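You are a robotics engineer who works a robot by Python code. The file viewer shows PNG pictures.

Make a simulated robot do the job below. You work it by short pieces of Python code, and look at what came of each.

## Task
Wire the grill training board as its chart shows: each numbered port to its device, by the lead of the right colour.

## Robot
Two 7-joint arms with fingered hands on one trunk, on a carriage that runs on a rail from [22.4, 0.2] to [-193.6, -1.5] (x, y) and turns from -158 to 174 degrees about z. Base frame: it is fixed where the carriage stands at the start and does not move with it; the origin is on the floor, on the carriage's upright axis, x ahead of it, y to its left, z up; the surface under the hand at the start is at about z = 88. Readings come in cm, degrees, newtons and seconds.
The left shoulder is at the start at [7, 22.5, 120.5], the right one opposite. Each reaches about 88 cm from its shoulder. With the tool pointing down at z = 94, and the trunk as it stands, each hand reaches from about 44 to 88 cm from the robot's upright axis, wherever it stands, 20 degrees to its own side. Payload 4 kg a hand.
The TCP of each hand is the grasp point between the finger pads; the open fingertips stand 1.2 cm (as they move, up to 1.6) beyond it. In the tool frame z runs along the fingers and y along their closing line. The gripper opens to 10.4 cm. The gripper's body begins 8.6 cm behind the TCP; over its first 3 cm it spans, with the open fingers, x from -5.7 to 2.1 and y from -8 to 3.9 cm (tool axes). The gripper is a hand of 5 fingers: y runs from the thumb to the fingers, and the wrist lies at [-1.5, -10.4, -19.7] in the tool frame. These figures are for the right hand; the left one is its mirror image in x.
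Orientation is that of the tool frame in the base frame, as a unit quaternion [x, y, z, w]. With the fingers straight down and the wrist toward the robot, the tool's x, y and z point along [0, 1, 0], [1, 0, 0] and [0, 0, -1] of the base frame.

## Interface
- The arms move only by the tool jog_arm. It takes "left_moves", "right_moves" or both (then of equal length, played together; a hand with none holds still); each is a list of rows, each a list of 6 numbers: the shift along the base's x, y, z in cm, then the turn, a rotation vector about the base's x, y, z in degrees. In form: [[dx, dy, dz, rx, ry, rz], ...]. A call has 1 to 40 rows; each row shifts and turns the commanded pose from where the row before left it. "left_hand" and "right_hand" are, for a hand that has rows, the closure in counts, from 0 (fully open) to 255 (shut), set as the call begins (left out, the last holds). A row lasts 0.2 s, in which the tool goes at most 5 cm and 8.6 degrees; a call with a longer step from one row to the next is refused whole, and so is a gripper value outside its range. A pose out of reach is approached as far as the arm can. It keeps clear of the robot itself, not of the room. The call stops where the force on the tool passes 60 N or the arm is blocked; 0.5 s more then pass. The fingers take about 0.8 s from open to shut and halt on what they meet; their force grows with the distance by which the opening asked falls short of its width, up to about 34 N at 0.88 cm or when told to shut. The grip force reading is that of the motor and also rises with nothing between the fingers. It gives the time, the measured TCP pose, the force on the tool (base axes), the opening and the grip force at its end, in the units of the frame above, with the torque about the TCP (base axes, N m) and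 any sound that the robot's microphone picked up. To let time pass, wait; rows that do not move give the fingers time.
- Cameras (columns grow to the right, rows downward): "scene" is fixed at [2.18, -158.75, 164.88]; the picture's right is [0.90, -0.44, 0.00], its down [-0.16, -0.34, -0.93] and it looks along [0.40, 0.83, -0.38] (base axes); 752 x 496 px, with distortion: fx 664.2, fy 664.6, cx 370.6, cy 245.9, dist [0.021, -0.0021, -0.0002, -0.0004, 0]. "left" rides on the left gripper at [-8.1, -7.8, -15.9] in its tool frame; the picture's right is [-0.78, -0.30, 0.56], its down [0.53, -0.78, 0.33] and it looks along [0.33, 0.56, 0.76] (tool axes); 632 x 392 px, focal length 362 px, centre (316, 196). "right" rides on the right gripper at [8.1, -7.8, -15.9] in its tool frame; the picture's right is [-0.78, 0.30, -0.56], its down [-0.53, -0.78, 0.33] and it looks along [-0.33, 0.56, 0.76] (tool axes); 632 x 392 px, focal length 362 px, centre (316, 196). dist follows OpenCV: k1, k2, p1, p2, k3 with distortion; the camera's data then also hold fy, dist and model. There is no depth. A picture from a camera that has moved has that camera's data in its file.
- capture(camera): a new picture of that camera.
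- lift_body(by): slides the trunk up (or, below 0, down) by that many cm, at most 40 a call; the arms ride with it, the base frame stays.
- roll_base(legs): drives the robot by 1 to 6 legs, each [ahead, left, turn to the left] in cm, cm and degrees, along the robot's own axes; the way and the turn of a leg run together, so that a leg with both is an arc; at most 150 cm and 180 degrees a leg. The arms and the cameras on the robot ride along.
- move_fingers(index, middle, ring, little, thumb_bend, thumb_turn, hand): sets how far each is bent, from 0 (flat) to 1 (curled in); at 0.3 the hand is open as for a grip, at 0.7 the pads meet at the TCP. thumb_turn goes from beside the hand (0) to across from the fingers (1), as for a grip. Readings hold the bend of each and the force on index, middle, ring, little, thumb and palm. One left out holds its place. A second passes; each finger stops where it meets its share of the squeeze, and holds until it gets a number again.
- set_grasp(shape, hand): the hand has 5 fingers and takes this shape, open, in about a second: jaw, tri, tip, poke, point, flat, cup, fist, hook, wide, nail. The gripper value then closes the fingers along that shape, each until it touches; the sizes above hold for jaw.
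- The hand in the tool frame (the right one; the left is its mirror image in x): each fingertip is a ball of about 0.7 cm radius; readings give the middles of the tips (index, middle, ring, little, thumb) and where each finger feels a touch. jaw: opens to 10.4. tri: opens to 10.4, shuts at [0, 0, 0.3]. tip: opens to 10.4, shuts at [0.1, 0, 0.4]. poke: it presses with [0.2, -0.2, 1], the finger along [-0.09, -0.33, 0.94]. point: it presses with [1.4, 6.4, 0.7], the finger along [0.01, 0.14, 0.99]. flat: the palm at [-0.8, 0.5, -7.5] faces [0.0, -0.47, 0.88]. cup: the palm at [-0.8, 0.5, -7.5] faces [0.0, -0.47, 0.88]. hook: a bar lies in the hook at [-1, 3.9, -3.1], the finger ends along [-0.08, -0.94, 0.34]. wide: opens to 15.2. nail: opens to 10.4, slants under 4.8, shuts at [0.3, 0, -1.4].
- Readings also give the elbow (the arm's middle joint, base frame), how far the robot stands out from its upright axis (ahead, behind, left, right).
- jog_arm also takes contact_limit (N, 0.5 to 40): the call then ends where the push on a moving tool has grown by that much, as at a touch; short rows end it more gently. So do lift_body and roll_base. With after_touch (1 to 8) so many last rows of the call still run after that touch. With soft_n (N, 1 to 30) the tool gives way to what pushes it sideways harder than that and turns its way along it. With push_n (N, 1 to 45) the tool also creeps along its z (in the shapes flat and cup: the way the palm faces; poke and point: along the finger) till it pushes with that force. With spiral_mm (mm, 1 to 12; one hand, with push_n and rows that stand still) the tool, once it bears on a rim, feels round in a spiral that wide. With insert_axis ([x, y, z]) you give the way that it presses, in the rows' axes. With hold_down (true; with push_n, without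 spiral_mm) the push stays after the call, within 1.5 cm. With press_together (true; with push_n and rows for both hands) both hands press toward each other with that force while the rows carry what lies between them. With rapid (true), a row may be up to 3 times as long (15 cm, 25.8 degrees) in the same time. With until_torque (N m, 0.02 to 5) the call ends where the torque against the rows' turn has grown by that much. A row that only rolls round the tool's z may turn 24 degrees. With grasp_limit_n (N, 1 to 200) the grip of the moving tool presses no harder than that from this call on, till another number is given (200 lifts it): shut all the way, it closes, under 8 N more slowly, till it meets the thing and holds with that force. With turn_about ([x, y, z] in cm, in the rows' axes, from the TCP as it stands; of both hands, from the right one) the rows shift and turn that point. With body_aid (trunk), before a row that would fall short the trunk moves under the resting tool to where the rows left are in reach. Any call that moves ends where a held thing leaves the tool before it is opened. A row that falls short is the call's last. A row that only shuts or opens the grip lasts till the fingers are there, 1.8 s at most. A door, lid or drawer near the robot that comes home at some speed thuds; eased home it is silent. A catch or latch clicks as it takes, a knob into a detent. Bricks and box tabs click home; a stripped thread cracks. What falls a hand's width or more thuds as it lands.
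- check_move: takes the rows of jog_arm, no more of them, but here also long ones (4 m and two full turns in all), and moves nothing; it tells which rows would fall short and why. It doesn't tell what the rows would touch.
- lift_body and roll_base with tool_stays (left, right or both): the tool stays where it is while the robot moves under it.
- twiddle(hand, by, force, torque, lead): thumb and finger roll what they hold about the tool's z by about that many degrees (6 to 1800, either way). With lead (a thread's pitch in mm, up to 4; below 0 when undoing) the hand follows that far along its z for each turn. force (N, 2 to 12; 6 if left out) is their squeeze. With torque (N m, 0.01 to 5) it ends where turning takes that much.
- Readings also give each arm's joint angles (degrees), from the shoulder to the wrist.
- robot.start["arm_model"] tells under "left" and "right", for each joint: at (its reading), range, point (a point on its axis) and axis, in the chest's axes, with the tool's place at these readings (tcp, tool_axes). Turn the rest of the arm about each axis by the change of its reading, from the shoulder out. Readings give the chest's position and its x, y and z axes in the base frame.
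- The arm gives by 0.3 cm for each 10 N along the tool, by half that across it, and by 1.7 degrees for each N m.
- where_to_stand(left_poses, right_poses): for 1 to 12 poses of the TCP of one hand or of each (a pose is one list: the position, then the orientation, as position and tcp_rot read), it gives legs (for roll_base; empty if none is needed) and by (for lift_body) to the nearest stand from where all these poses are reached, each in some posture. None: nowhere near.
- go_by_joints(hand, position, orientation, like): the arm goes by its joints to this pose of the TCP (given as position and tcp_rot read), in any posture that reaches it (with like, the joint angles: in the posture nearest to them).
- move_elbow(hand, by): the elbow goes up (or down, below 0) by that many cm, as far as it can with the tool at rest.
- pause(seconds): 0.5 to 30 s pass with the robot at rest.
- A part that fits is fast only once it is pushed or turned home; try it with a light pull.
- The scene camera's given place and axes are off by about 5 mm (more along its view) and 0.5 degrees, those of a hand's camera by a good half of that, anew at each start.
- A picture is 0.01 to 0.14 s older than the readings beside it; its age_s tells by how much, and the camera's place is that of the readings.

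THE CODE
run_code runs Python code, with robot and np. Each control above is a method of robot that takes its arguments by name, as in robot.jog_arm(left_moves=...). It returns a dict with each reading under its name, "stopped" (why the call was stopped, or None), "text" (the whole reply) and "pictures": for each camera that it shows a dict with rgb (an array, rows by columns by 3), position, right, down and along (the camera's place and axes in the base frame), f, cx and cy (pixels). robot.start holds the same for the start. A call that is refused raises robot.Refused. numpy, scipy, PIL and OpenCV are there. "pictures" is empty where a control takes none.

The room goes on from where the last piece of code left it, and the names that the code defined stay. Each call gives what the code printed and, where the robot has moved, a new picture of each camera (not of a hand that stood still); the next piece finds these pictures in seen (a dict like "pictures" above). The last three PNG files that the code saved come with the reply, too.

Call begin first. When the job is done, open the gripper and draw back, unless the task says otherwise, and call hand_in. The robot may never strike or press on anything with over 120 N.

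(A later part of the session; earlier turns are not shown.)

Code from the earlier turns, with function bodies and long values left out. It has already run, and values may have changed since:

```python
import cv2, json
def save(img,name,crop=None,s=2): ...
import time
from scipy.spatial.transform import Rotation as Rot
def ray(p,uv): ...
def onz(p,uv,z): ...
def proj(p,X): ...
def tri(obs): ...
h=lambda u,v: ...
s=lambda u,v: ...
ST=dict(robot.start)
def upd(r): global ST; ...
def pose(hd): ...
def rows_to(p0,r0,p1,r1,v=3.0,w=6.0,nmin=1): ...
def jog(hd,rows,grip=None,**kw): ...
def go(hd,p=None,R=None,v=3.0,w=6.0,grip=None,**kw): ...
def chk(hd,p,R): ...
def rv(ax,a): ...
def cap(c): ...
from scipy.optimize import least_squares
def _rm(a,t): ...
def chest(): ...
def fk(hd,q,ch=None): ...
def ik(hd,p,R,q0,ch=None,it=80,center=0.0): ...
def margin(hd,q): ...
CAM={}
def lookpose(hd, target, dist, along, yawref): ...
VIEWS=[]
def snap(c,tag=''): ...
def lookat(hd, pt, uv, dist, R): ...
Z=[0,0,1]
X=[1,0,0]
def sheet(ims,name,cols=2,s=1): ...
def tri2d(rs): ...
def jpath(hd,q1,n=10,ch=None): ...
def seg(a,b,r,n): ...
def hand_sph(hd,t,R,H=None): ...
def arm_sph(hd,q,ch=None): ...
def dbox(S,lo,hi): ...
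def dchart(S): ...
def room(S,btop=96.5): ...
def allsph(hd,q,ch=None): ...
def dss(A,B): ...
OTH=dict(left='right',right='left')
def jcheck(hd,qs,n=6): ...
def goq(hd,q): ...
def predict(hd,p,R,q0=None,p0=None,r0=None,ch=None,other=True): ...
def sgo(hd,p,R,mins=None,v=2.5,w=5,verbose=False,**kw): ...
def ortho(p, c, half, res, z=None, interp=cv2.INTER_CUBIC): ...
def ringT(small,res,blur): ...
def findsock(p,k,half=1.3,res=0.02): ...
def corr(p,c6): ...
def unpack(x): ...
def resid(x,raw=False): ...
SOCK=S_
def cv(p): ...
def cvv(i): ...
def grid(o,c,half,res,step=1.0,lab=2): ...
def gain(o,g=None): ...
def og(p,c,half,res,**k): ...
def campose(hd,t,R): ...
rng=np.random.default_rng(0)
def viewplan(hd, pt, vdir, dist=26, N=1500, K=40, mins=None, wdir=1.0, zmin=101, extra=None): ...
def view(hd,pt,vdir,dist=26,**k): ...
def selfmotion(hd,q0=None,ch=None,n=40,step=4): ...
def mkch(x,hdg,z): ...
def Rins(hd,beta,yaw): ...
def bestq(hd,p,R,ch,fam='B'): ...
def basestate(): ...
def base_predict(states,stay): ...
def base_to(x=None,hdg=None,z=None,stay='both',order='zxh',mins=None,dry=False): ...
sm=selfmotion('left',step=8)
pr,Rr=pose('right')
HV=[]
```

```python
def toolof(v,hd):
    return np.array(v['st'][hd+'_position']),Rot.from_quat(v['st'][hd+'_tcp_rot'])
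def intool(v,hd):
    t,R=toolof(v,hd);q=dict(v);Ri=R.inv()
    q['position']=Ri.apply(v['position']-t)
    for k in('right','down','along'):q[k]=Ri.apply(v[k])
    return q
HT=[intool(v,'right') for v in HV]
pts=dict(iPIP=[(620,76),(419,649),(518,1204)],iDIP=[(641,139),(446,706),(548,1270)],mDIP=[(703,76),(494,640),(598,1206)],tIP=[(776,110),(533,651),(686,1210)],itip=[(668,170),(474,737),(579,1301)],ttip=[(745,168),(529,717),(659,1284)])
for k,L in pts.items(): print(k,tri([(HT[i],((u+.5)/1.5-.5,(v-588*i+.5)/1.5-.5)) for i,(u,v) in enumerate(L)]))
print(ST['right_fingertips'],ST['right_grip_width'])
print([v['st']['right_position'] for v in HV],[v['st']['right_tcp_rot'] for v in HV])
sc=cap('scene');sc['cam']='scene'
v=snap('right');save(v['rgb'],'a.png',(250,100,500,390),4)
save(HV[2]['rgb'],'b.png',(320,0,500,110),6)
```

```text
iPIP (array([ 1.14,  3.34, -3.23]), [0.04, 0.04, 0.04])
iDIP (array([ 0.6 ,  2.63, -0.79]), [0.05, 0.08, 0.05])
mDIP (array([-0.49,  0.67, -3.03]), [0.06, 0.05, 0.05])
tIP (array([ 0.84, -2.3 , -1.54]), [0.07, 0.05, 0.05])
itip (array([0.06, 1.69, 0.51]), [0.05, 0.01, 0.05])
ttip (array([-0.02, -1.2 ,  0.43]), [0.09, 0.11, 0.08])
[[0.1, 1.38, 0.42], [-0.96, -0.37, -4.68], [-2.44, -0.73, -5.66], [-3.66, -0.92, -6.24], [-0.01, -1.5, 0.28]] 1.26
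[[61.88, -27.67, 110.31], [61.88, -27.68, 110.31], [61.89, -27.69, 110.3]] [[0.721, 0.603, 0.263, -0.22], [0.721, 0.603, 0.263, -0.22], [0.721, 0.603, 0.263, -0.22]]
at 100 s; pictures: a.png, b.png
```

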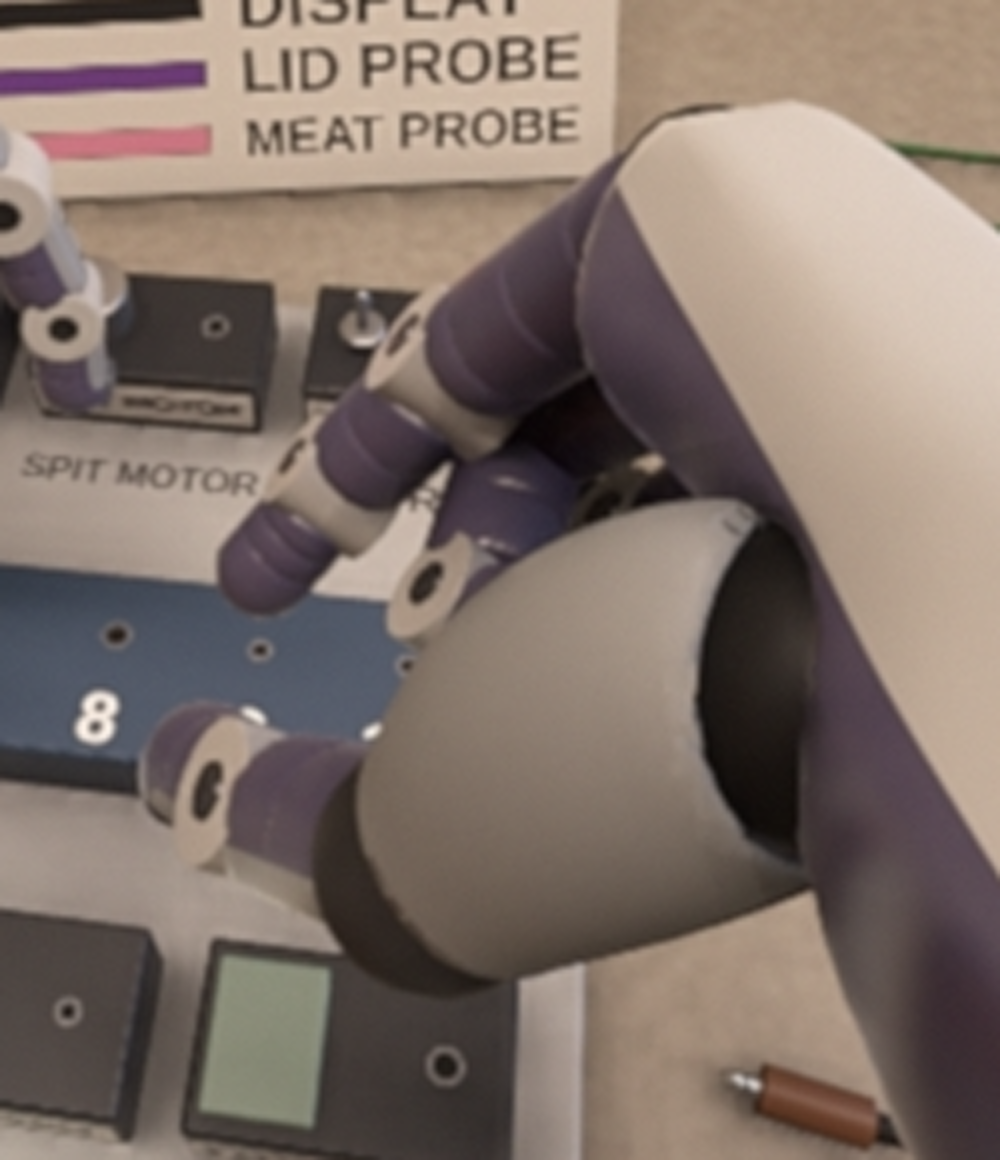

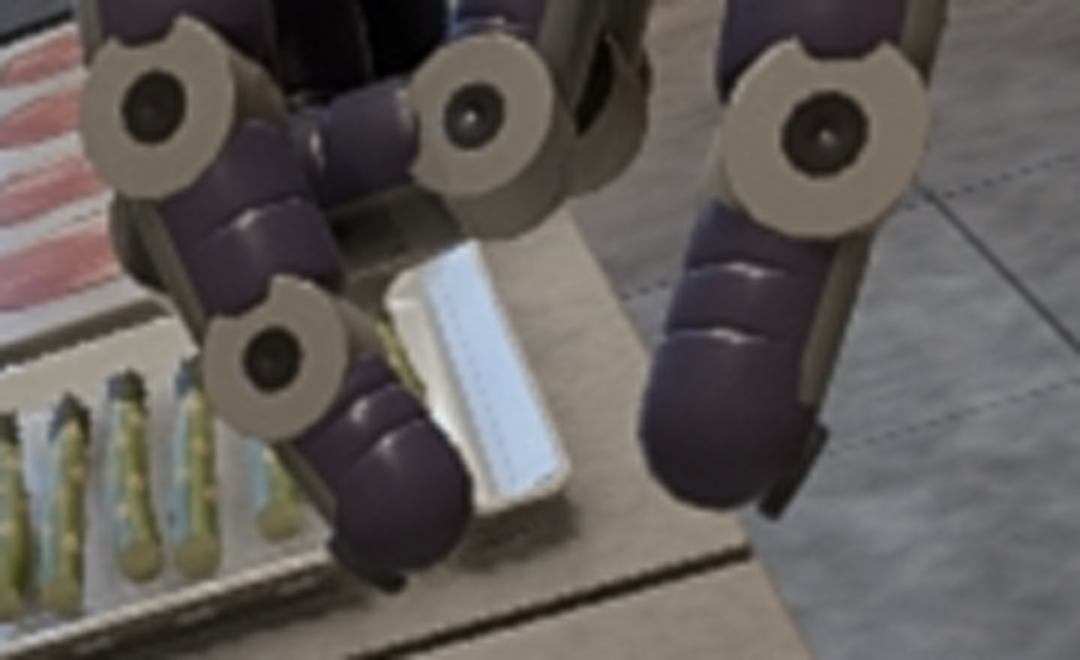

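```python
def sockres(v):
    out={}
    for k in SOCK:
        f=findsock(v,k,half=1.1)
        if f and f[1]>0.6: out[k]=f
    return out
for v in HV+[cv(VIEWS[-1])]:
    print(v['cam'],{k:np.round((f[2]-SOCK[k])[:2],2).tolist() for k,f in sockres(v).items()})
def mount(hd):
    p=dict(position=CAM[hd][0],right=CAM[hd][1][:,0],down=CAM[hd][1][:,1],along=CAM[hd][1][:,2],f=362.3,cx=316.,cy=196.,cam=hd);return cv(p)
# refine the nominal mounts from all views
for hd in OTH:
    L=[intool(v,hd) for v in VIEWS if v['cam']==hd]
    pos=np.array([v['position'] for v in L]);print(hd,pos.mean(0),pos.std(0))
    A=Rot.from_matrix([np.stack([v['right'],v['down'],v['along']],1) for v in L]);Am=A.mean();print(np.degrees((A*Am.inv()).magnitude()))
    CAM[hd]=(pos.mean(0),Am.as_matrix())
ft=np.array(ST['right_fingertips']);print(proj(mount('right'),ft[[0,4]]),proj(mount('right'),np.array([[0.06,1.69,0.51],[-0.02,-1.2,0.43]])))
```

```text
left {'p7': [0.08, -0.04], 'p8': [0.06, -0.04], 'p9': [0.06, -0.02], 'p10': [0.04, -0.04], 'meat': [0.08, -0.02], 'spit': [0.06, -0.06], 'lid': [0.04, -0.06]}
left {'p9': [0.1, -0.18], 'p10': [0.1, -0.22], 'meat': [0.1, -0.18], 'disp': [0.1, -0.18]}
left {'p10': [0.14, -0.16], 'meat': [0.14, -0.12]}
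right {'p1': [0.04, 0.1], 'p2': [0.04, 0.1], 'p3': [0.02, 0.06], 'p4': [0.04, 0.06], 'p5': [0.04, 0.06], 'p6': [0.02, 0.04], 'p7': [0.02, 0.04], 'p8': [0.04, 0.04], 'p9': [0.04, 0.02], 'bat': [0.0, 0.1], 'fan': [0.0, 0.06], 'gas': [0.02, 0.04], 'knob': [0.08, 0.1], 'ign': [0.06, 0.04], 'spit': [0.08, 0.02]}
left [ -8.08  -7.81 -15.96] [0.11 0.13 0.11]
[0.15 0.13 0.12 0.15 0.06 0.29 0.08 0.06 0.1  0.19]
right [  8.16  -7.94 -15.84] [0.07 0.15 0.07]
[0.15 0.08 0.16 0.13 0.23 0.14 0.28 0.24 0.19 0.12 0.04]
[[317.52 242.33]
 [304.13 290.97]] [[318.79 238.36]
 [304.55 286.05]]
at 100 s; pictures: none, as the robot has not moved
```

```python
from scipy.optimize import minimize
from scipy.ndimage import map_coordinates, gaussian_filter
def unit(v): v=np.array(v,float);return v/np.linalg.norm(v)
def finger_sph(w=1.2):
    d=(w-1.2)/2
    S=seg([0.1,1.3+d,0.4],[0.1,2.2+d*0.85,-0.9],0.68,3)+seg([0.2,2.45+d*.7,-1.7],[0.45,3.0+d*.5,-3.3],0.78,3)+seg([0.6,2.9+d*.35,-4.4],[1.0,2.6,-7.8],1.0,4)
    S+=seg([0,-1.35-d,0.35],[0.1,-2.5-d*.8,-1.65],0.8,4)+seg([0.2,-2.8-d*.7,-2.7],[0.3,-3.2-d*.5,-4.6],1.0,3)+seg([0.2,-3.3-d*.4,-6],[0,-3.3,-9],1.9,3)
    S+=seg([-1.05,0.4,-3.1],[-1.05,3.1,-3.3],0.75,4)+seg([-2.6,0.1,-4.0],[-2.8,2.7,-4.0],0.75,4)+seg([-3.9,-0.1,-4.9],[-4.3,2.0,-5.0],0.72,3)
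    S+=[np.r_[-0.96,-0.37,-4.7,0.7],np.r_[-2.5,-0.7,-5.6,0.7],np.r_[-3.66,-0.9,-6.2,0.7]]
    S+=seg([-1.05,3,-5],[-1,2.7,-7.8],0.9,3)+seg([-2.8,2.7,-5.5],[-3,2.3,-8.2],0.9,3)+seg([-4.4,2,-6.3],[-4.8,1.5,-8.7],0.9,3)
    return np.array(S)
BODY0=np.array(seg([-1.5,-7.1,-15.3],[-1.5,-3.5,-10.8],3.4,3)+seg([0.3,-2,-10.5],[0.3,1.6,-8.8],2.0,3)+seg([-3.7,-2,-10.5],[-3.7,1.2,-9.4],2.0,3)+seg([8.1,-7.8,-15.9],[3,-9,-18],2.4,3))
def handS(hd,t,R,w=1.2): return hand_sph(hd,t,R.as_matrix(),np.vstack([finger_sph(w),BODY0]))
def plug_edges(c,u,o,thin):
    # outline points (3D), outward directions, weights, for a camera at o
    v=unit(c-o);n=unit(np.cross(u,v));m=np.cross(n,u)   # m: away from the camera
    if m@v<0:m=-m
    Pn,Nn,W=[],[],[]
    pr,pl=(0.175,1.4) if thin else (0.275,0.95);R_=0.59
    for sg in(1,-1):
        for s_ in np.linspace(-1.15,1.15,10):Pn.append(c+u*s_+sg*n*R_);Nn.append(sg*n);W.append(1)
        for s_,r in zip(np.linspace(-1.5,-2.1,4),np.linspace(0.33,0.24,4)):Pn.append(c+u*s_+sg*n*r);Nn.append(sg*n);W.append(0.7)
        for s_ in np.linspace(1.45,1.1+pl,5):Pn.append(c+u*s_+sg*n*pr);Nn.append(sg*n);W.append(0.6)
    uv_=u@v
    for e in(1,-1):
        sgm=np.sign(e*uv_+1e-9)
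        for a in np.radians([-65,-50,-35,35,50,65]+([-15,0,15] if abs(uv_)>0.45 else [])):
            for sm_ in ((-1,1) if e*uv_<-0.3 else ((-1,) if e*uv_>0 else (1,))):
                d=np.sin(a)*n+np.cos(a)*m*sm_
                if e*uv_<-0.3 and sm_==1 and abs(a)<0.4: continue
                Pn.append(c+e*u*1.3+d*R_);Nn.append(e*u*abs(np.cos(a))*(1 if (e*uv_>0 or sm_==1) else -1)+n*np.sin(a)*abs(uv_));W.append(0.8 if (e*uv_>0 or sm_==1) else 0.4)
    w_=unit(u-v*uv_)
    for a in np.radians([-40,0,40]):
        d=np.cos(a)*w_+np.sin(a)*n;Pn.append(c+u*(1.3+pl-pr)+d*pr);Nn.append(d);W.append(0.8)
    return np.array(Pn),np.array(Nn),np.array(W)
def occluded(Pn,o,S):
    if S is None or len(S)==0:return np.zeros(len(Pn),bool)
    D=Pn-o;L=np.linalg.norm(D,axis=1);D=D/L[:,None];C_=S[:,:3]-o
    t=D@C_.T;d2=(C_**2).sum(1)[None]-t**2
    return ((d2<(S[:,3]**2)[None])&(t<L[:,None]+0.15)).any(1)
def prep(v,sig):
    key='g%g'%sig
    if key not in v: v[key]=gaussian_filter(np.sqrt(v['rgb'].astype(float)+8)*16,(sig,sig,0))
    return v[key]
def samp(G,uv): return np.stack([map_coordinates(G[...,k],[uv[:,1],uv[:,0]],order=1,mode='nearest') for k in range(3)],1)
def edge_score(v,c,u,thin,sig):
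    o=v['position'];Pn,Nn,W=plug_edges(c,u,o,thin)
    vis=~occluded(Pn,o,v.get('occ'))
    S=np.array([np.r_[c+u*s_,0.55] for s_ in(-0.9,-0.3,0.3,0.9)]);thinp=(W<0.75)&(W>0.5)
    vis&=~(occluded(Pn-unit(c-o)*0.15,o,S)&thinp)
    a=proj(v,Pn);b=proj(v,Pn+Nn*0.01)-a;b/=np.linalg.norm(b,axis=1)[:,None]+1e-9
    G=prep(v,sig);k=max(0.7,sig);d=np.linalg.norm(samp(G,a+b*k)-samp(G,a-b*k),axis=1)
    return ((np.sqrt(d+3)-3.5)*W*vis).sum()
def fit_plug(views,c,u,thin=False,flat=False,sigs=(1.5,0.6),span=0.25,ntry=4):
    c=np.array(c,float);u=unit(u)
    for sig in sigs:
        e1=unit(np.cross(u,Z if abs(u[2])<0.9 else X));e2=np.cross(u,e1);c0,u0=c,u
        def mk(x):
            if flat:return c0+[x[0],x[1],0],unit(u0+e1*x[2]*0.6)
            return c0+x[:3],unit(u0+(e1*x[3]+e2*x[4])*0.6)
        f=lambda x:-sum(edge_score(v,*mk(x),thin,sig) for v in views)
        n=3 if flat else 5;best=None
        for k in range(ntry if sig==sigs[0] else 2):
            x0=rng.normal(size=n)*span*0.5*(k>0)*(1 if sig==sigs[0] else 0.3)
            r=minimize(f,x0,method='Nelder-Mead',options=dict(initial_simplex=np.vstack([x0,x0+np.eye(n)*span*(1 if sig==sigs[0] else 0.3)]),xatol=0.004,fatol=0.05,maxfev=300))
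            if best is None or r.fun<best.fun:best=r
        c,u=mk(best.x)
    return c,u,-best.fun/len(views)
def crop(v,Xc,half=3.2,size=400,plug=None,marks=()):
    uv=proj(v,Xc);hp=half*v['f']/((Xc-v['position'])@v['along']);s_=size/2/hp
    Mx=np.array([[s_,0,size/2-s_*uv[0]],[0,s_,size/2-s_*uv[1]]])
    o=gain(cv2.warpAffine(v['rgb'],Mx,(size,size),flags=cv2.INTER_CUBIC))
    T=lambda Xw:(np.atleast_2d(proj(v,Xw))@Mx[:,:2].T+Mx[:,2])
    if plug is not None:
        c,u,thin=plug;Pn,Nn,W=plug_edges(c,u,v['position'],thin);oc=occluded(Pn,v['position'],v.get('occ'))
        for p_,k in zip(T(Pn),oc): cv2.circle(o,(int(round(p_[0])),int(round(p_[1]))),1,(255,0,255) if k else (0,255,0),-1)
    for m_ in marks:
        p_=T(np.array(m_,float))[0];cv2.drawMarker(o,(int(round(p_[0])),int(round(p_[1]))),(0,255,255),0,7,1)
    CROPS.append((v,Mx));del CROPS[:-20]
    return o
CROPS=[]
t0=time.time();ims=[]
vs=[cvv(2),cvv(16),HV[0],HV[1],HV[2]]
for c0,u0 in (([58.0,-38.7,88.55],[0.2,1,0]),([61.9,-39.5,88.55],[0.2,1,0]),([65.6,-44.6,88.55],[0,1,0])):
    c,u,sc_=fit_plug(vs,c0,u0,ntry=2);print(c,u,sc_,time.time()-t0)
    ims+=[crop(v,c,size=250,plug=(c,u,False)) for v in vs]
sheet(ims,'a.png',cols=5)
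```

```text
[ 57.96 -38.66  88.7 ] [0.21 0.98 0.03] 138.82288453812177 8.193870544433594
[ 61.87 -39.46  88.69] [0.2  0.98 0.04] 144.36618022268345 15.415902853012085
[ 65.61 -44.54  88.67] [0.   1.   0.03] 146.06589277410234 22.217425107955933
at 100 s; pictures: a.png
```

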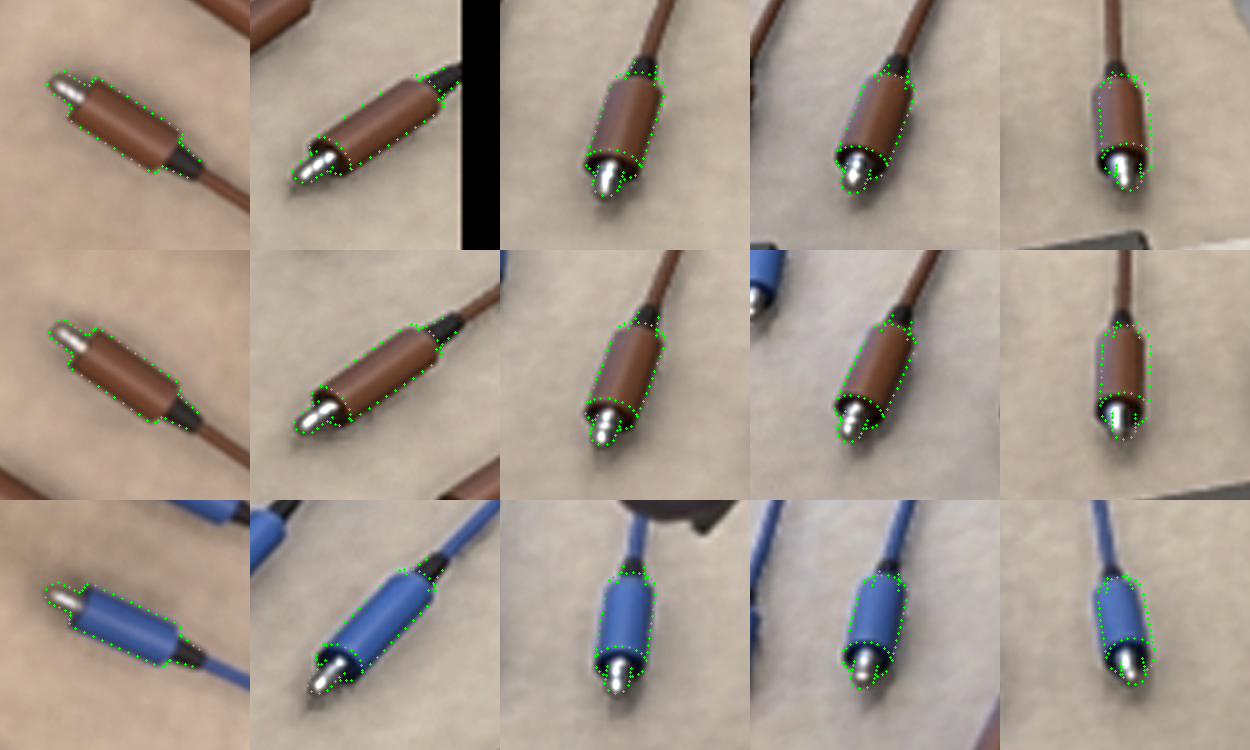

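```python
def register(v,verbose=False,skip=()):
    v=cv(v);ob={k:f for k,f in sockres(v).items() if k not in skip and k not in FILLED and np.linalg.norm(f[2]-SOCK[k])<0.55}
    if not ob: 
        if verbose:print('no sockets seen')
        return v
    Xs=np.array([SOCK[k] for k in ob]);U=np.array([f[0] for f in ob.values()])
    f=lambda x:np.r_[(np.atleast_2d(proj(corr(v,x),Xs))-U).ravel()/0.15,x/[.1,.1,.1,.12,.12,.12]]
    s_=least_squares(f,np.zeros(6),loss='soft_l1');q=corr(v,s_.x)
    if verbose:print('reg',len(ob),s_.x,'rms',round(float(np.sqrt(np.mean((f(s_.x)[:-6]*0.15)**2))),2))
    q['nreg']=len(ob);return q
FILLED=set()
def toolfromcam(v):
    hd=v['cam'];m=mount(hd);A=np.stack([v['right'],v['down'],v['along']],1);B=np.stack([m['right'],m['down'],m['along']],1)
    R=Rot.from_matrix(A@B.T);return v['position']-R.apply(m['position']),R
print(sgo('left',[66,2,112],Rins('left',25,0),verbose=True))
r=robot.capture(camera='right');print(r['text'][:300],list(r.keys()))
cum=np.zeros(3);base=None
for d in ([0,0,0],[1,0,0],[0,1,0],[0,0,-1],[-1,-1,1],[0.2,0,0],[0,0.2,0],[-0.2,-0.2,0]):
    jog('right',[d+[0,0,0]]);cum+=d;a=np.array(ST['right_position']);upd(robot.pause(seconds=0.5));b=np.array(ST['right_position'])
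    v=register(snap('right'));t,R=toolfromcam(v)
    if base is None:base=t;Rb=R
    print(d,a-cum-base,b-cum-base,'vis',t-cum-base,(R*Rb.inv()).as_rotvec(degrees=True),'fk',fk('right',ST['right_joint angles'])[0]-cum-base,v['nreg'])
```

```text
[ 37.99  61.16 -33.68 112.16  47.67 -68.53  72.46] {'wall': -1.6, 'back': 40.7, 'table': 15.3, 'board': 7.0, 'chart': 26.2, 'other': 7.8, 'err': 0.0}
NOT MOVED left [ 66.   2. 112.] every row is in reach {'wall': -1.6, 'back': 40.7, 'table': 15.3, 'board': 7.0, 'chart': 26.2, 'other': 7.8, 'err': 0.0} ['wall']
False
taken ['stopped', 'text', 'taken', 'pictures']
[0, 0, 0] [-0.13  0.08  0.05] [-0.13  0.07  0.05] vis [0. 0. 0.] [0. 0. 0.] fk [ 0.06 -0.04  0.07] 15
[1, 0, 0] [-0.02  0.1   0.05] [-0.05  0.08  0.08] vis [-0.06  0.14  0.06] [-0.05 -0.01 -0.01] fk [0.03 0.29 0.1 ] 16
[0, 1, 0] [0.05 0.19 0.13] [0.05 0.18 0.15] vis [0.01 0.08 0.05] [-0.09 -0.03 -0.02] fk [0.11 0.19 0.14] 16
[0, 0, -1] [0.11 0.   0.11] [0.1  0.01 0.1 ] vis [0.02 0.05 0.02] [-0.06  0.04  0.01] fk [0.1  0.22 0.11] 16
[-1, -1, 1] [-0.08  0.18  0.14] [-0.09  0.17  0.13] vis [-0.03  0.13  0.07] [-0.04 -0.02 -0.04] fk [0.07 0.1  0.11] 15
[0.2, 0, 0] [0.15 0.06 0.13] [0.14 0.09 0.12] vis [-0.01  0.06  0.01] [-0.02 -0.02  0.  ] fk [0.06 0.08 0.17] 15
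[0, 0.2, 0] [-0.03  0.12  0.02] [-0.02  0.12  0.04] vis [-0.01  0.11  0.03] [-0.08 -0.02 -0.  ] fk [0.09 0.07 0.17] 15
[-0.2, -0.2, 0] [0.03 0.05 0.13] [0.05 0.02 0.13] vis [-0.04  0.09  0.04] [-0.04 -0.   -0.  ] fk [-0.    0.08  0.04] 15
at 108 s; pictures: scene
```

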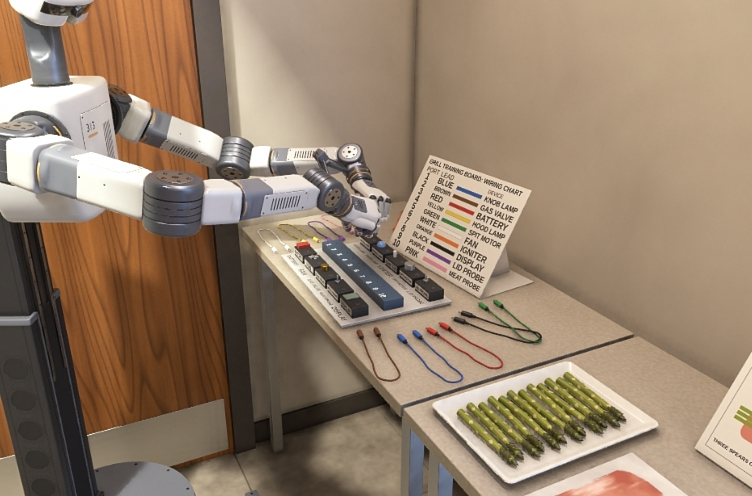

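```python
EST={}
def rawpose(hd): return np.array(ST[hd+'_position'],float),Rot.from_quat(ST[hd+'_tcp_rot'])
def reset_est(hd):
    t,R=rawpose(hd);EST[hd]=[t,R,0.01]
def pose(hd):
    if hd not in EST: reset_est(hd)
    t,R=rawpose(hd)
    if np.linalg.norm(t-EST[hd][0])>0.6 or (R*EST[hd][1].inv()).magnitude()>0.025: reset_est(hd)
    return EST[hd][0].copy(),EST[hd][1]
def jog2(moves,grips={},**kw):
    a={}
    for hd,rows in moves.items():
        pose(hd);a[hd+'_moves']=[[float(x) for x in r] for r in rows]
        if grips.get(hd) is not None:a[hd+'_hand']=int(grips[hd])
    r=upd(robot.jog_arm(**a,**kw))
    for hd,rows in moves.items():
        if r['stopped'] or 'push_n' in kw or 'soft_n' in kw: reset_est(hd);continue
        t,R,var=EST[hd];rows=np.array(rows,float)
        for row in rows: t=t+row[:3];R=Rot.from_rotvec(row[3:],degrees=True)*R
        mv=np.linalg.norm(rows[:,:3],axis=1).sum()+0.2*np.linalg.norm(rows[:,3:],axis=1).sum()
        if mv>0:
            var+=0.0003+(0.003*mv)**2;k=var/(var+0.0075);tm,Rm=rawpose(hd)
            t=t+k*(tm-t);R=Rot.from_rotvec(k*(Rm*R.inv()).as_rotvec())*R;var*=1-k
        EST[hd]=[t,R,var];pose(hd)
    return r
def jog(hd,rows,grip=None,**kw): return jog2({hd:rows},{hd:grip},**kw)
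def snap(c,tag=''):
    p=dict(robot.capture(camera=c)['pictures'][c]);p['cam']=c;p['tag']=tag
    p['st']={k:v for k,v in ST.items() if k not in('pictures','arm_model','text')}
    p['est']={hd:pose(hd) for hd in OTH}
    if c in OTH:
        t,R=p['est'][c];m=mount(c);p['position']=t+R.apply(m['position'])
        for k in('right','down','along'):p[k]=R.apply(m[k])
        p['cal']=True
    VIEWS.append(p);p['id']=len(VIEWS)-1
    return p
def addocc(v):
    v['occ']=np.vstack([handS(hd,*v['est'][hd],w=GW[hd]) for hd in OTH]);v['occ']=v['occ'][np.linalg.norm(v['occ'][:,:3]-v['position'],axis=1)>v['occ'][:,3]+3];return v
GW=dict(left=5.1,right=1.2)
def cnt(w): return int(round(255*(1-(w+0.15)/10.4)))
def setgrip(hd,w,**kw):
    r=jog(hd,[[0]*6],cnt(w),**kw);GW[hd]=w;return r
UP=np.array([0,0,1.])
PC=dict(right=np.array([0.05,0,0.37]),left=np.array([-0.05,0,0.37]))
def Rpick(hd,u,alpha):
    u=unit([u[0],u[1],0]);a=np.radians(alpha);x=(u*np.cos(a)+UP*np.sin(a))*(1 if hd=='right' else -1);z=u*np.sin(a)-UP*np.cos(a)
    return Rot.from_matrix(np.stack([x,np.cross(z,x),z],1))
print(sgo('left',[70,-10,118],Rins('left',25,10),verbose=True))
c=np.array([65.61,-44.54,88.6]);u=np.array([0,1.,0])
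R=Rpick('right',u,45);g=c-0.35*u
setgrip('right',2.7)
print(sgo('right',g-R.apply(PC['right'])+[0,0,14],R,verbose=True))
print(sgo('right',g-R.apply(PC['right'])+[0,0,4],R,mins=dict(table=1),verbose=True))
v=addocc(register(snap('right'),True))
c1,u1,sc_=fit_plug([v],c,u,flat=True);print(c1,u1,sc_)
sheet([crop(v,c1,plug=(c1,u1,False))],'a.png',cols=1)
```

```text
[ 60.85  42.79 -44.55  93.93  51.5  -74.2   60.83] {'wall': 9.5, 'back': 40.1, 'table': 16.1, 'board': 7.8, 'chart': 26.0, 'other': 6.9, 'err': 0.0}
[59.9, 42.7, -43.1, 94.1, 51.2, -74.5, 60.3]
True
[  53.85   27.16  -45.78   42.82  -92.64   56.51 -169.93] {'wall': 68.4, 'back': 50.8, 'table': 4.5, 'board': 9.8, 'chart': 34.9, 'other': 19.4, 'err': 19.7}
NOT MOVED right [ 65.61 -45.19 102.83] right hand would fall short: row 2, 3, 4 (row 2: joint 7 at its end (1 is at the shoulder); short by 2.7 cm and 2.0 degrees; no clear posture reaches the last pose from here; with body_aid the robot looks for a place from which the rows are in reach) {'wall': 68.4, 'back': 50.8, 'table': 4.5, 'board': 9.8, 'chart': 34.9, 'other': 19.4, 'err': 19.7} []
False
[  67.35   38.73 -109.09   30.25  -44.14   25.07 -170.  ] {'wall': 68.2, 'back': 50.4, 'table': 0.8, 'board': 6.3, 'chart': 33.0, 'other': 19.0, 'err': 39.6}
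NOT MOVED right [ 65.61 -45.19  92.83] right hand would fall short: row 2, 3, 4, 5, 6 (row 2: joint 7 at its end (1 is at the shoulder); short by 0.6 cm and 0.0 degrees; no clear posture reaches the last pose from here; with body_aid the robot looks for a place from which the rows are in reach) {'wall': 68.2, 'back': 50.4, 'table': 0.8, 'board': 6.3, 'chart': 33.0, 'other': 19.0, 'err': 39.6} ['table']
False
reg 16 [-0.07  0.11  0.07 -0.05  0.1   0.05] rms 0.05
[ 65.61 -44.54  88.6 ] [0. 1. 0.] 0.0
at 112 s; pictures: scene, right, left, a.png
```

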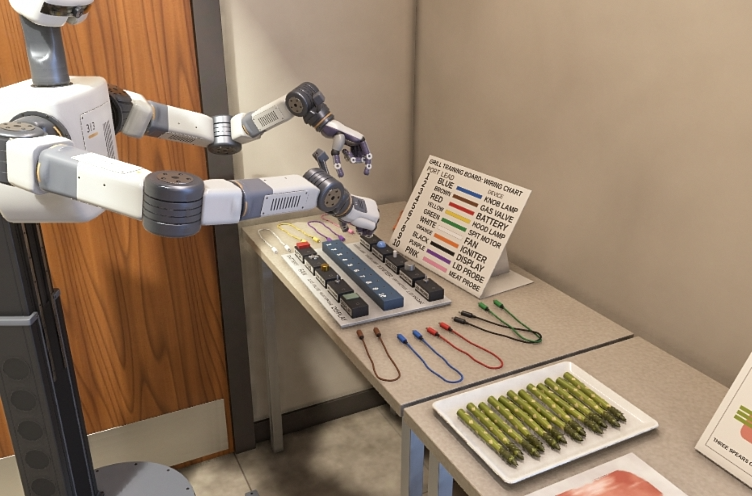

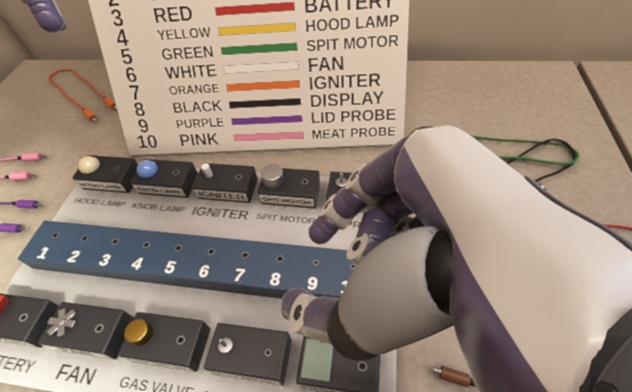

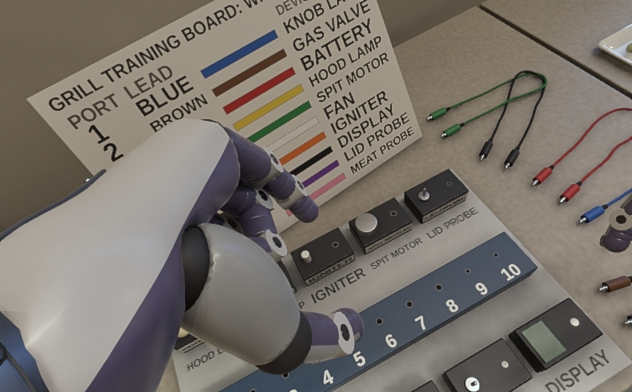

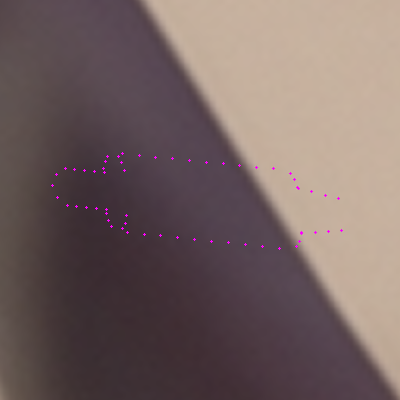

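```python
print(sgo('right',[56,-42,122],Rins('right',30,-30),verbose=True))
q=np.array(ST['right_joint angles']);q2=q+[0,0,0,0,180,-2*q[5],180];print(q,q2)
jcheck('right',[q2],n=10)
```

```text
[ 101.02   42.89  -99.04   86.76  -96.15   44.48 -116.24] {'wall': 70.3, 'back': 53.1, 'table': 21.9, 'board': 13.6, 'chart': 38.3, 'other': 18.3, 'err': 0.0}
[100.3, 43.0, -97.9, 86.5, -96.2, 45.1, -117.0]
True
[ 100.3   43.   -97.9   86.5  -96.2   45.1 -117. ] [100.3  43.  -97.9  86.5  83.8 -45.1  63. ]
[100.3  43.  -97.9  86.5  83.8 -45.1  63. ] [ 56.19 -42.16 122.07] {'wall': 71.3, 'back': 50.6, 'table': 31.4, 'board': 25.4, 'chart': 46.7, 'other': 20.9}
at 115 s; pictures: scene, right
```

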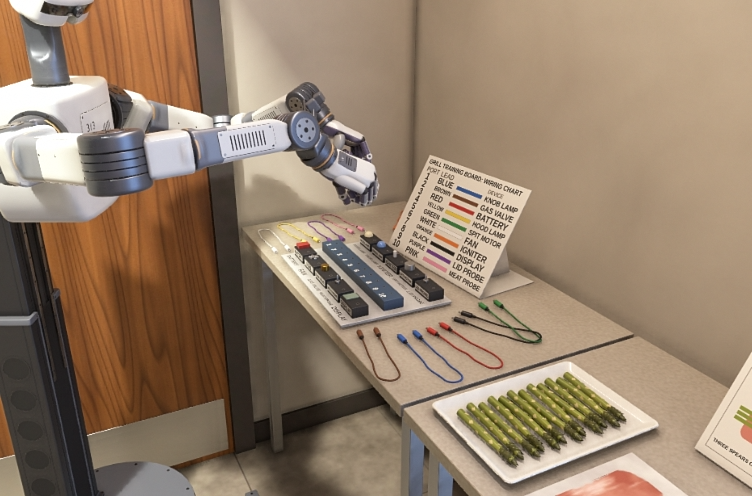

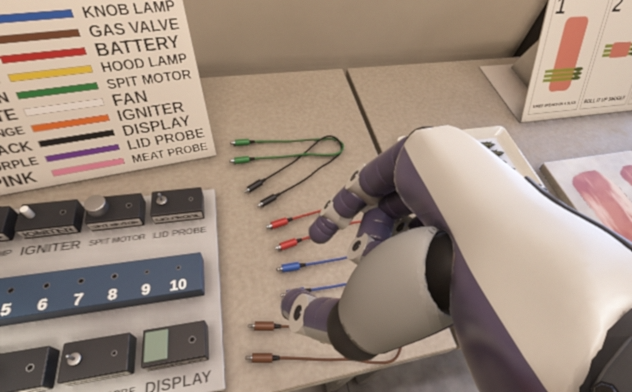

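```python
print(goq('right',q2),ST['right_joint angles']);reset_est('right')
R=Rpick('right',u,45);g=c-0.35*u
ok=sgo('right',g-R.apply(PC['right'])+[0,0,14],R,verbose=True) and sgo('right',g-R.apply(PC['right'])+[0,0,4],R,mins=dict(table=1),verbose=True)
if ok:
    v=addocc(register(snap('right'),True))
    c1,u1,sc_=fit_plug([v],c,u,flat=True);print(c1,u1,sc_)
    sheet([crop(v,c1,plug=(c1,u1,False))],'a.png',cols=1)
```

```text
4.700000000000003 [97.1, 43.3, -93.2, 86.4, 81.5, -47.2, 62.6]
[ 73.1   13.14 -77.61  15.81 134.51 -55.04 -29.24] {'wall': 68.0, 'back': 50.0, 'table': 12.8, 'board': 12.1, 'chart': 33.3, 'other': 28.8, 'err': 3.9}
NOT MOVED right [ 65.61 -45.19 102.83] right hand would fall short: row 4, 5 (row 4: the arm is stretched; short by 0.6 cm and 1.0 degrees; no clear posture reaches the last pose from here; with body_aid the robot looks for a place from which the rows are in reach) {'wall': 68.0, 'back': 50.0, 'table': 12.8, 'board': 12.1, 'chart': 33.3, 'other': 28.8, 'err': 3.9} []
at 119 s; pictures: scene
```

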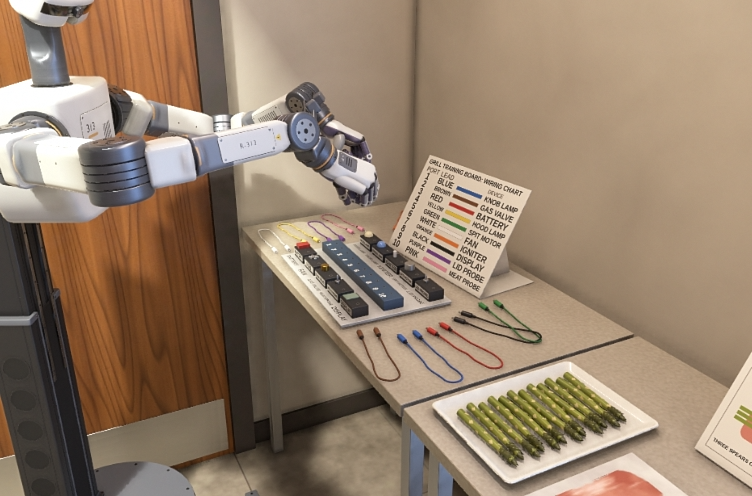

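```python
MN=dict(wall=3,back=3,table=2,board=2,chart=2.5,other=2)
def elbow_to(hd,q):
    dz=fk(hd,q)[2][3][2]-fk(hd,ST[hd+'_joint angles'])[2][3][2]
    if abs(dz)>0.5: upd(robot.move_elbow(hand=hd,by=float(dz)));reset_est(hd)
def okm(m,mn): return m['err']<0.25 and all(m[k]>=mn[k] for k in mn if k in m)
def elbow_options(hd,mn):
    sm=selfmotion(hd,n=24,step=6);out=[];O=allsph(OTH[hd],ST[OTH[hd]+'_joint angles']);z0=fk(hd,ST[hd+'_joint angles'])[2][3][2]
    for sg in(-1,1):
        zp=z0
        for i,q in enumerate(sm[sg]):
            A,_,_=arm_sph(hd,q);r=room(A);r['other']=dss(A,O);z=fk(hd,q)[2][3][2]
            if any(r[k]<mn[k] for k in mn) or (z-zp)*sg<0.12 or q[1]<-2:break
            zp=z
            if i%3==2:out.append((i,q))
    return [q for i,q in sorted(out,key=lambda a:a[0])]
def mgo(hd,p,R,mins=None,v=2.5,w=5,verbose=False,dry=False,extra=None,**kw):
    p=np.array(p,float);mn=dict(MN);mn.update(mins or {})
    q,m=predict(hd,p,R)
    if not okm(m,mn) or margin(hd,q)<4:
        for q0 in elbow_options(hd,mn):
            q2,m2=predict(hd,p,R,q0=q0)
            if okm(m2,mn) and margin(hd,q2)>4 and m2['wall']>mn['wall']+0.7:
                q,m=q2,m2
                if verbose:print('elbow first',q0)
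                if not dry: elbow_to(hd,q0);q,m=predict(hd,p,R)
                break
    c=chk(hd,p,R).split('\n')[0] if not dry else 'every'
    if verbose or dry: print(hd,q,m)
    if not okm(m,mn) or not c.startswith('every'):
        print('NOT MOVED',hd,p,c[:200],m);return False
    if dry:return True
    r=go(hd,p,R,v=v,w=w,**kw);return not r['stopped']
_bt=base_to
def base(*a,**k):
    ok=_bt(*a,**k)
    if not k.get('dry'):
        for hd in OTH:reset_est(hd)
    return ok
print(mgo('left',[74,-12,110],Rins('left',20,10),verbose=True))
sm=selfmotion('left',step=8)
for q in sm[-1][::2]: print(q,fk('left',q)[2][3],round(room(allsph('left',q))['wall'],1))
print(base(14,-15,132,stay='both',order='xhz',dry=True))
```

```text
left [ 59.39  35.74 -49.29  80.06  44.99 -66.84  55.28] {'wall': 10.5, 'back': 37.8, 'table': 19.3, 'board': 11.0, 'chart': 25.3, 'other': 26.2, 'err': 0.0}
True
[ 56.24  33.   -43.24  79.5   41.43 -69.39  52.35] [ 46.19  22.05 119.  ] 14.4
[ 51.54  27.78 -32.51  79.5   35.24 -73.73  46.56] [ 44.99  19.88 116.35] 16.3
[ 48.05  21.67 -22.33  79.5   28.45 -77.58  40.16] [ 43.62  17.16 114.12] 18.8
[ 45.81  14.91 -12.67  79.5   21.15 -80.73  33.23] [ 42.14  13.96 112.47] 21.8
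[ 44.79   7.81  -3.39  79.5   13.47 -82.99  25.9 ] [ 40.62  10.45 111.54] 23.0
[ 44.94   0.63   5.7   79.5    5.56 -84.25  18.35] [ 39.15   6.79 111.39] 24.2
[ 46.21  -6.41  14.81  79.5   -2.38 -84.46  10.73] [ 37.79   3.17 112.02] 25.4
[ 48.6  -13.07  24.16  79.5  -10.2  -83.64   3.25] [ 36.59  -0.26 113.39] 26.5
[ 52.1  -19.13  33.9   79.5  -17.72 -81.86  -3.93] [ 35.62  -3.35 115.4 ] 27.5
base dry {'wall': 9.3, 'back': 37.8, 'table': 18.9, 'board': 10.6, 'chart': 25.1, 'err': 0.0, 'other': 25.9} {'left': array([ 57.65,  26.52, -54.81, 101.77,  37.25, -80.64,  69.57]), 'right': array([103.55,  83.42, -91.87, 121.45,  80.33, -55.99,  67.63])}
True
at 121 s; pictures: scene, left
```

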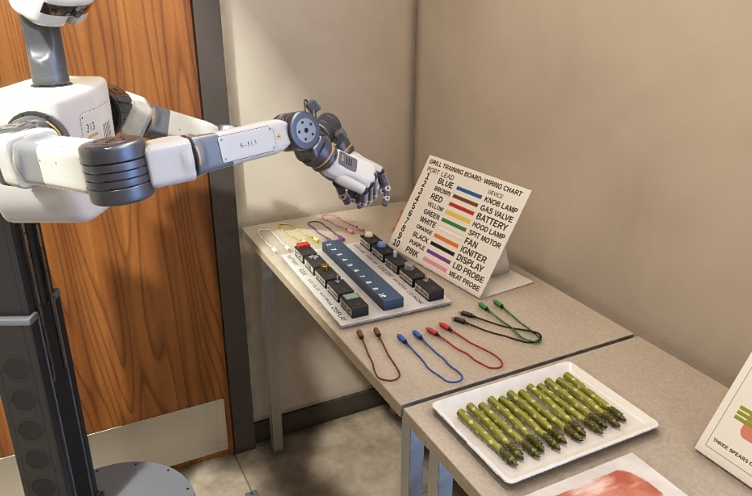

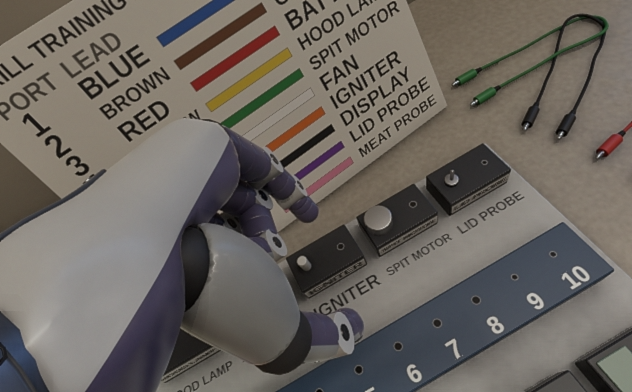

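```python
upd(robot.move_elbow(hand='left',by=-4))
print(base(14,-15,130,stay='both',order='xhz'));print(basestate(),ST['left_joint angles'],ST['right_joint angles'])
R=Rpick('right',u,45);g=c-0.35*u
ok=mgo('right',g-R.apply(PC['right'])+[0,0,14],R,verbose=True) and mgo('right',g-R.apply(PC['right'])+[0,0,4],R,mins=dict(table=1),verbose=True)
if ok:
    v=addocc(register(snap('right'),True))
    c1,u1,sc_=fit_plug([v],c,u,flat=True);print(c1,u1,sc_)
    sheet([crop(v,c1,plug=(c1,u1,False))],'a.png',cols=1)
```

```text
True
[ 13.98 -15.12 130.13] [51.6, 18.9, -42.0, 101.7, 30.9, -89.0, 60.6] [103.1, 83.1, -88.0, 120.3, 82.8, -58.6, 66.2]
right [ 71.76  60.07 -87.32  70.   142.9  -46.95 -19.59] {'wall': 71.8, 'back': 47.2, 'table': 12.1, 'board': 13.0, 'chart': 31.6, 'other': 26.6, 'err': 0.0}
right [ 58.91  52.55 -81.52  57.96 146.96 -46.76 -32.62] {'wall': 71.2, 'back': 47.2, 'table': 2.1, 'board': 11.7, 'chart': 28.6, 'other': 30.4, 'err': 0.0}
reg 6 [ 0.02  0.14 -0.    0.04  0.03 -0.09] rms 0.12
[ 65.6  -44.58  88.6 ] [-0.  1.  0.] 44.07709647836696
at 133 s; pictures: scene, right, left, a.png
```

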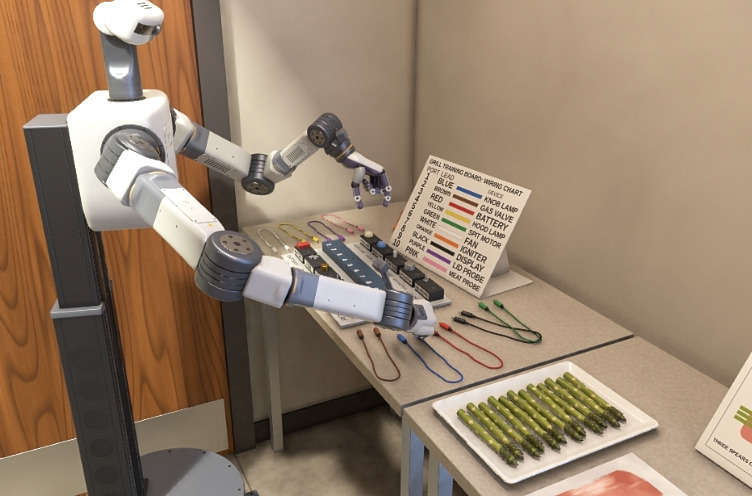

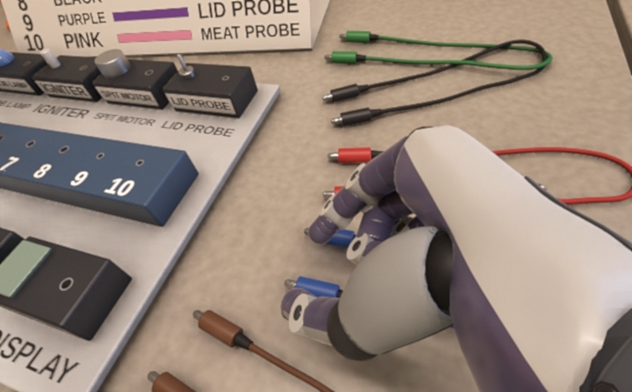

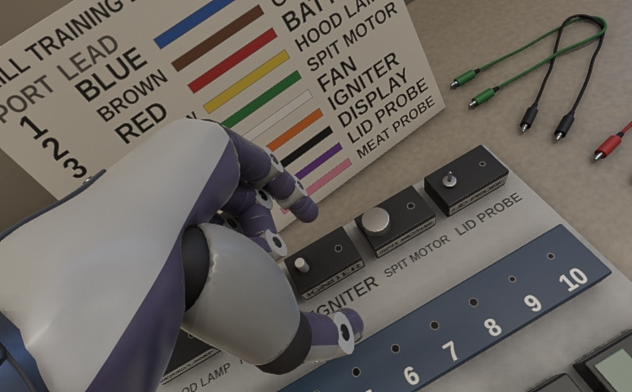

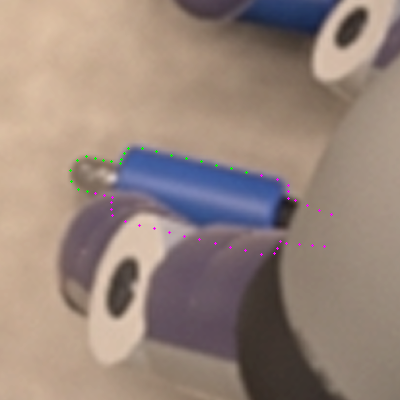

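```python
def F(hd): return np.array(ST.get(hd+'_mean force') if MEANOK(hd) else ST[hd+'_contact_force'])
def MEANOK(hd): return (hd+'_mean force') in ST['text']
def tips(hd):
    t,R=pose(hd);return t+R.apply(np.array(ST[hd+'_fingertips']))
def status(hd):
    print(hd,'p',pose(hd)[0],'F',F(hd),'w',ST[hd+'_grip_width'],'gf',ST[hd+'_grip_force'],'ff',ST[hd+'_finger forces'],'tips',ST[hd+'_fingertips'][0],ST[hd+'_fingertips'][4])
jog('right',[[0,0,-1,0,0,0]]*3);status('right');print(tips('right'))
r=jog('right',[[0,0,-0.1,0,0,0]]*11,contact_limit=2.5);status('right');print(tips('right'));print(r['text'])
```

```text
right p [ 65.42 -45.19  89.79] F [ 0.2  0.9 -0.2] w 2.64 gf 0.0 ff [0.1, 0.0, 0.1, 0.0, 0.0, 0.0] tips [-0.08, 2.14, 0.34] [0.01, -2.25, 0.31]
[[ 67.56 -45.    89.49]
 [ 65.05 -49.18  92.42]
 [ 64.69 -50.91  92.06]
 [ 64.5  -52.19  91.61]
 [ 63.17 -44.96  89.57]]
STOPPED: stopped in row 9 (right hand): the force on the tool changed by as much as was asked; the commanded pose now lies on the row's line, as far along as the tool got
right p [ 65.46 -45.28  89.12] F [-0.3  0.5  0.9] w 2.74 gf 0.0 ff [0.0, 0.1, 0.0, 0.1, 0.4, 0.0] tips [-0.08, 2.14, 0.34] [0.15, -2.21, 0.27]
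[[ 67.6  -45.09  88.83]
 [ 65.09 -49.27  91.75]
 [ 64.73 -51.01  91.4 ]
 [ 64.54 -52.28  90.95]
 [ 63.25 -44.98  89.03]]
clock: 136.2
left_position: [74.13, -12.27, 109.53]
left_tcp_rot: [0.754, 0.634, -0.131, 0.109]
left_contact_force: [0.0, -0.1, -0.2]
left_moment: [-0.02, -0.02, -0.02]
left_grip_width: 5.05
left_grip_force: 0.1
left_shape: tip
left_bend: [0.5, 0.93, 0.95, 0.96, 0.51, 1.0]
left_finger forces: [0.0, 0.0, 0.0, 0.1, 0.1, 0.1]
left_fingertips: [[0.0, 3.26, 0.47], [0.88, -0.32, -4.86], [2.59, -0.62, -5.47], [3.62, -0.85, -6.13], [0.01, -3.34, 0.31]]
left_joint angles: [51.7, 18.8, -42.0, 101.7, 31.0, -89.2, 60.6]
left_elbow: [54.57, 22.25, 110.86]
right_position: [65.46, -45.28, 89.12]
right_tcp_rot: [0.653, 0.654, 0.271, -0.27]
right_contact_force: [-0.3, 0.5, 0.9]
right_moment: [-0.02, 0.03, -0.03]
right_grip_width: 2.74
right_grip_force: 0.0
right_shape: tip
right_bend: [0.59, 0.93, 0.95, 0.96, 0.59, 1.0]
right_finger forces: [0.0, 0.1, 0.0, 0.1, 0.4, 0.0]
right_fingertips: [[-0.08, 2.14, 0.34], [-0.96, -0.37, -4.68], [-2.44, -0.73, -5.66], [-3.66, -0.92, -6.24], [0.15, -2.21, 0.27]]
right_touch: [-, -, -, -, [-0.51, -2.39, 1.14]]
right_joint angles: [52.5, 48.7, -73.5, 52.1, 143.0, -49.0, -35.4]
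right_elbow: [27.28, -51.62, 115.63]
right joints allow a turn about the tool's z of: [120.0, -20.0]
trunk travel left (down, up): [-79.3, 14.7]
robot x, y, heading: [13.87, 0.15, -15.2]
stands out: [67.6, 224.6, 39.6, 73.7]
chest position: [13.94, 0.11, 129.75]
chest axes: [[0.9654, -0.2607, 0.0], [0.2607, 0.9654, 0.0], [0.0, 0.0, 1.0]]
stopped in row 9 (right hand): the force on the tool changed by as much as was asked; the commanded pose now lies on the row's line, as far along as the tool got
at 136 s; pictures: scene, right
```

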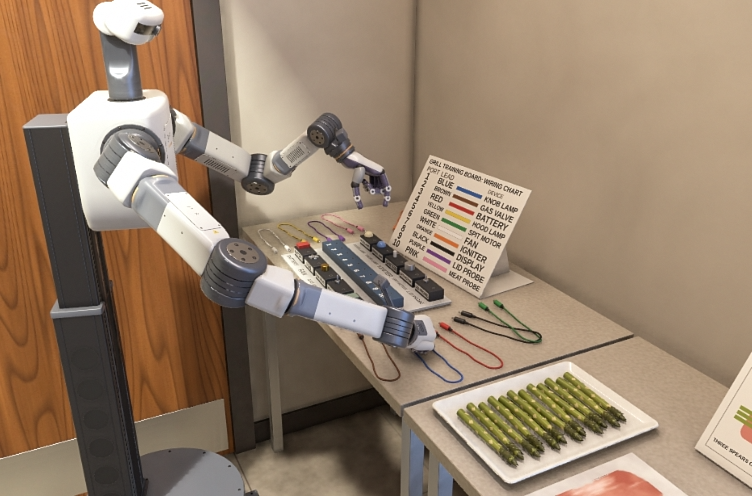

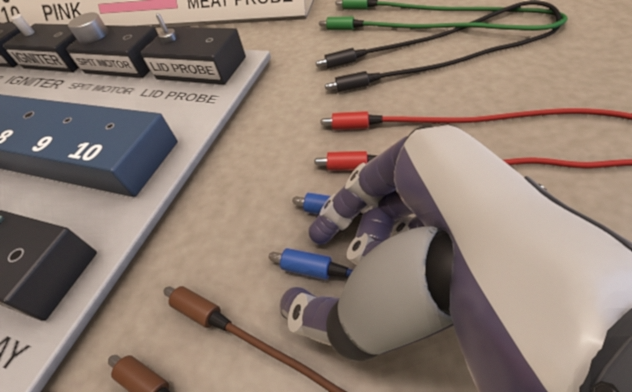

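```python
def status(hd):
    import re
    m=re.search(hd+r'_touch: (.*)',ST['text'])
    print(hd,'p',pose(hd)[0],'F',F(hd),'w',ST[hd+'_grip_width'],'gf',ST[hd+'_grip_force'],'ff',ST[hd+'_finger forces'],'tips',ST[hd+'_fingertips'][0],ST[hd+'_fingertips'][4],'touch',m.group(1) if m else None,[l for l in ST['text'].split('\n') if 'sound' in l or 'heard' in l])
jog('right',[[0.1,0,0.03,0,0,0]])
r=jog('right',[[0]*6],255,grasp_limit_n=7);GW['right']=1.2;status('right')
r=jog('right',[[0]*6]*3);status('right')
v=snap('right');sheet([crop(v,c1)],'a.png',cols=1)
```

```text
right p [ 65.51 -45.19  89.21] F [-0.15 -0.15  0.58] w 0.44 gf 6.0 ff [5.3, 0.0, 0.0, 0.1, 5.7, 0.0] tips [0.24, 0.79, 0.45] [-0.03, -1.32, 0.34] touch [[0.01, 0.31, 0.49], -, -, -, [-0.05, -0.85, 0.48]] []
right p [ 65.51 -45.19  89.21] F [0.47 0.   0.99] w 0.11 gf 7.0 ff [8.1, 0.0, 0.1, 0.0, 7.2, 0.1] tips [0.09, 0.84, 0.49] [0.04, -1.3, 0.39] touch [[0.0, 0.34, 0.61], -, -, -, [-0.15, -0.77, 0.47]] []
at 139 s; pictures: scene, right, a.png
```

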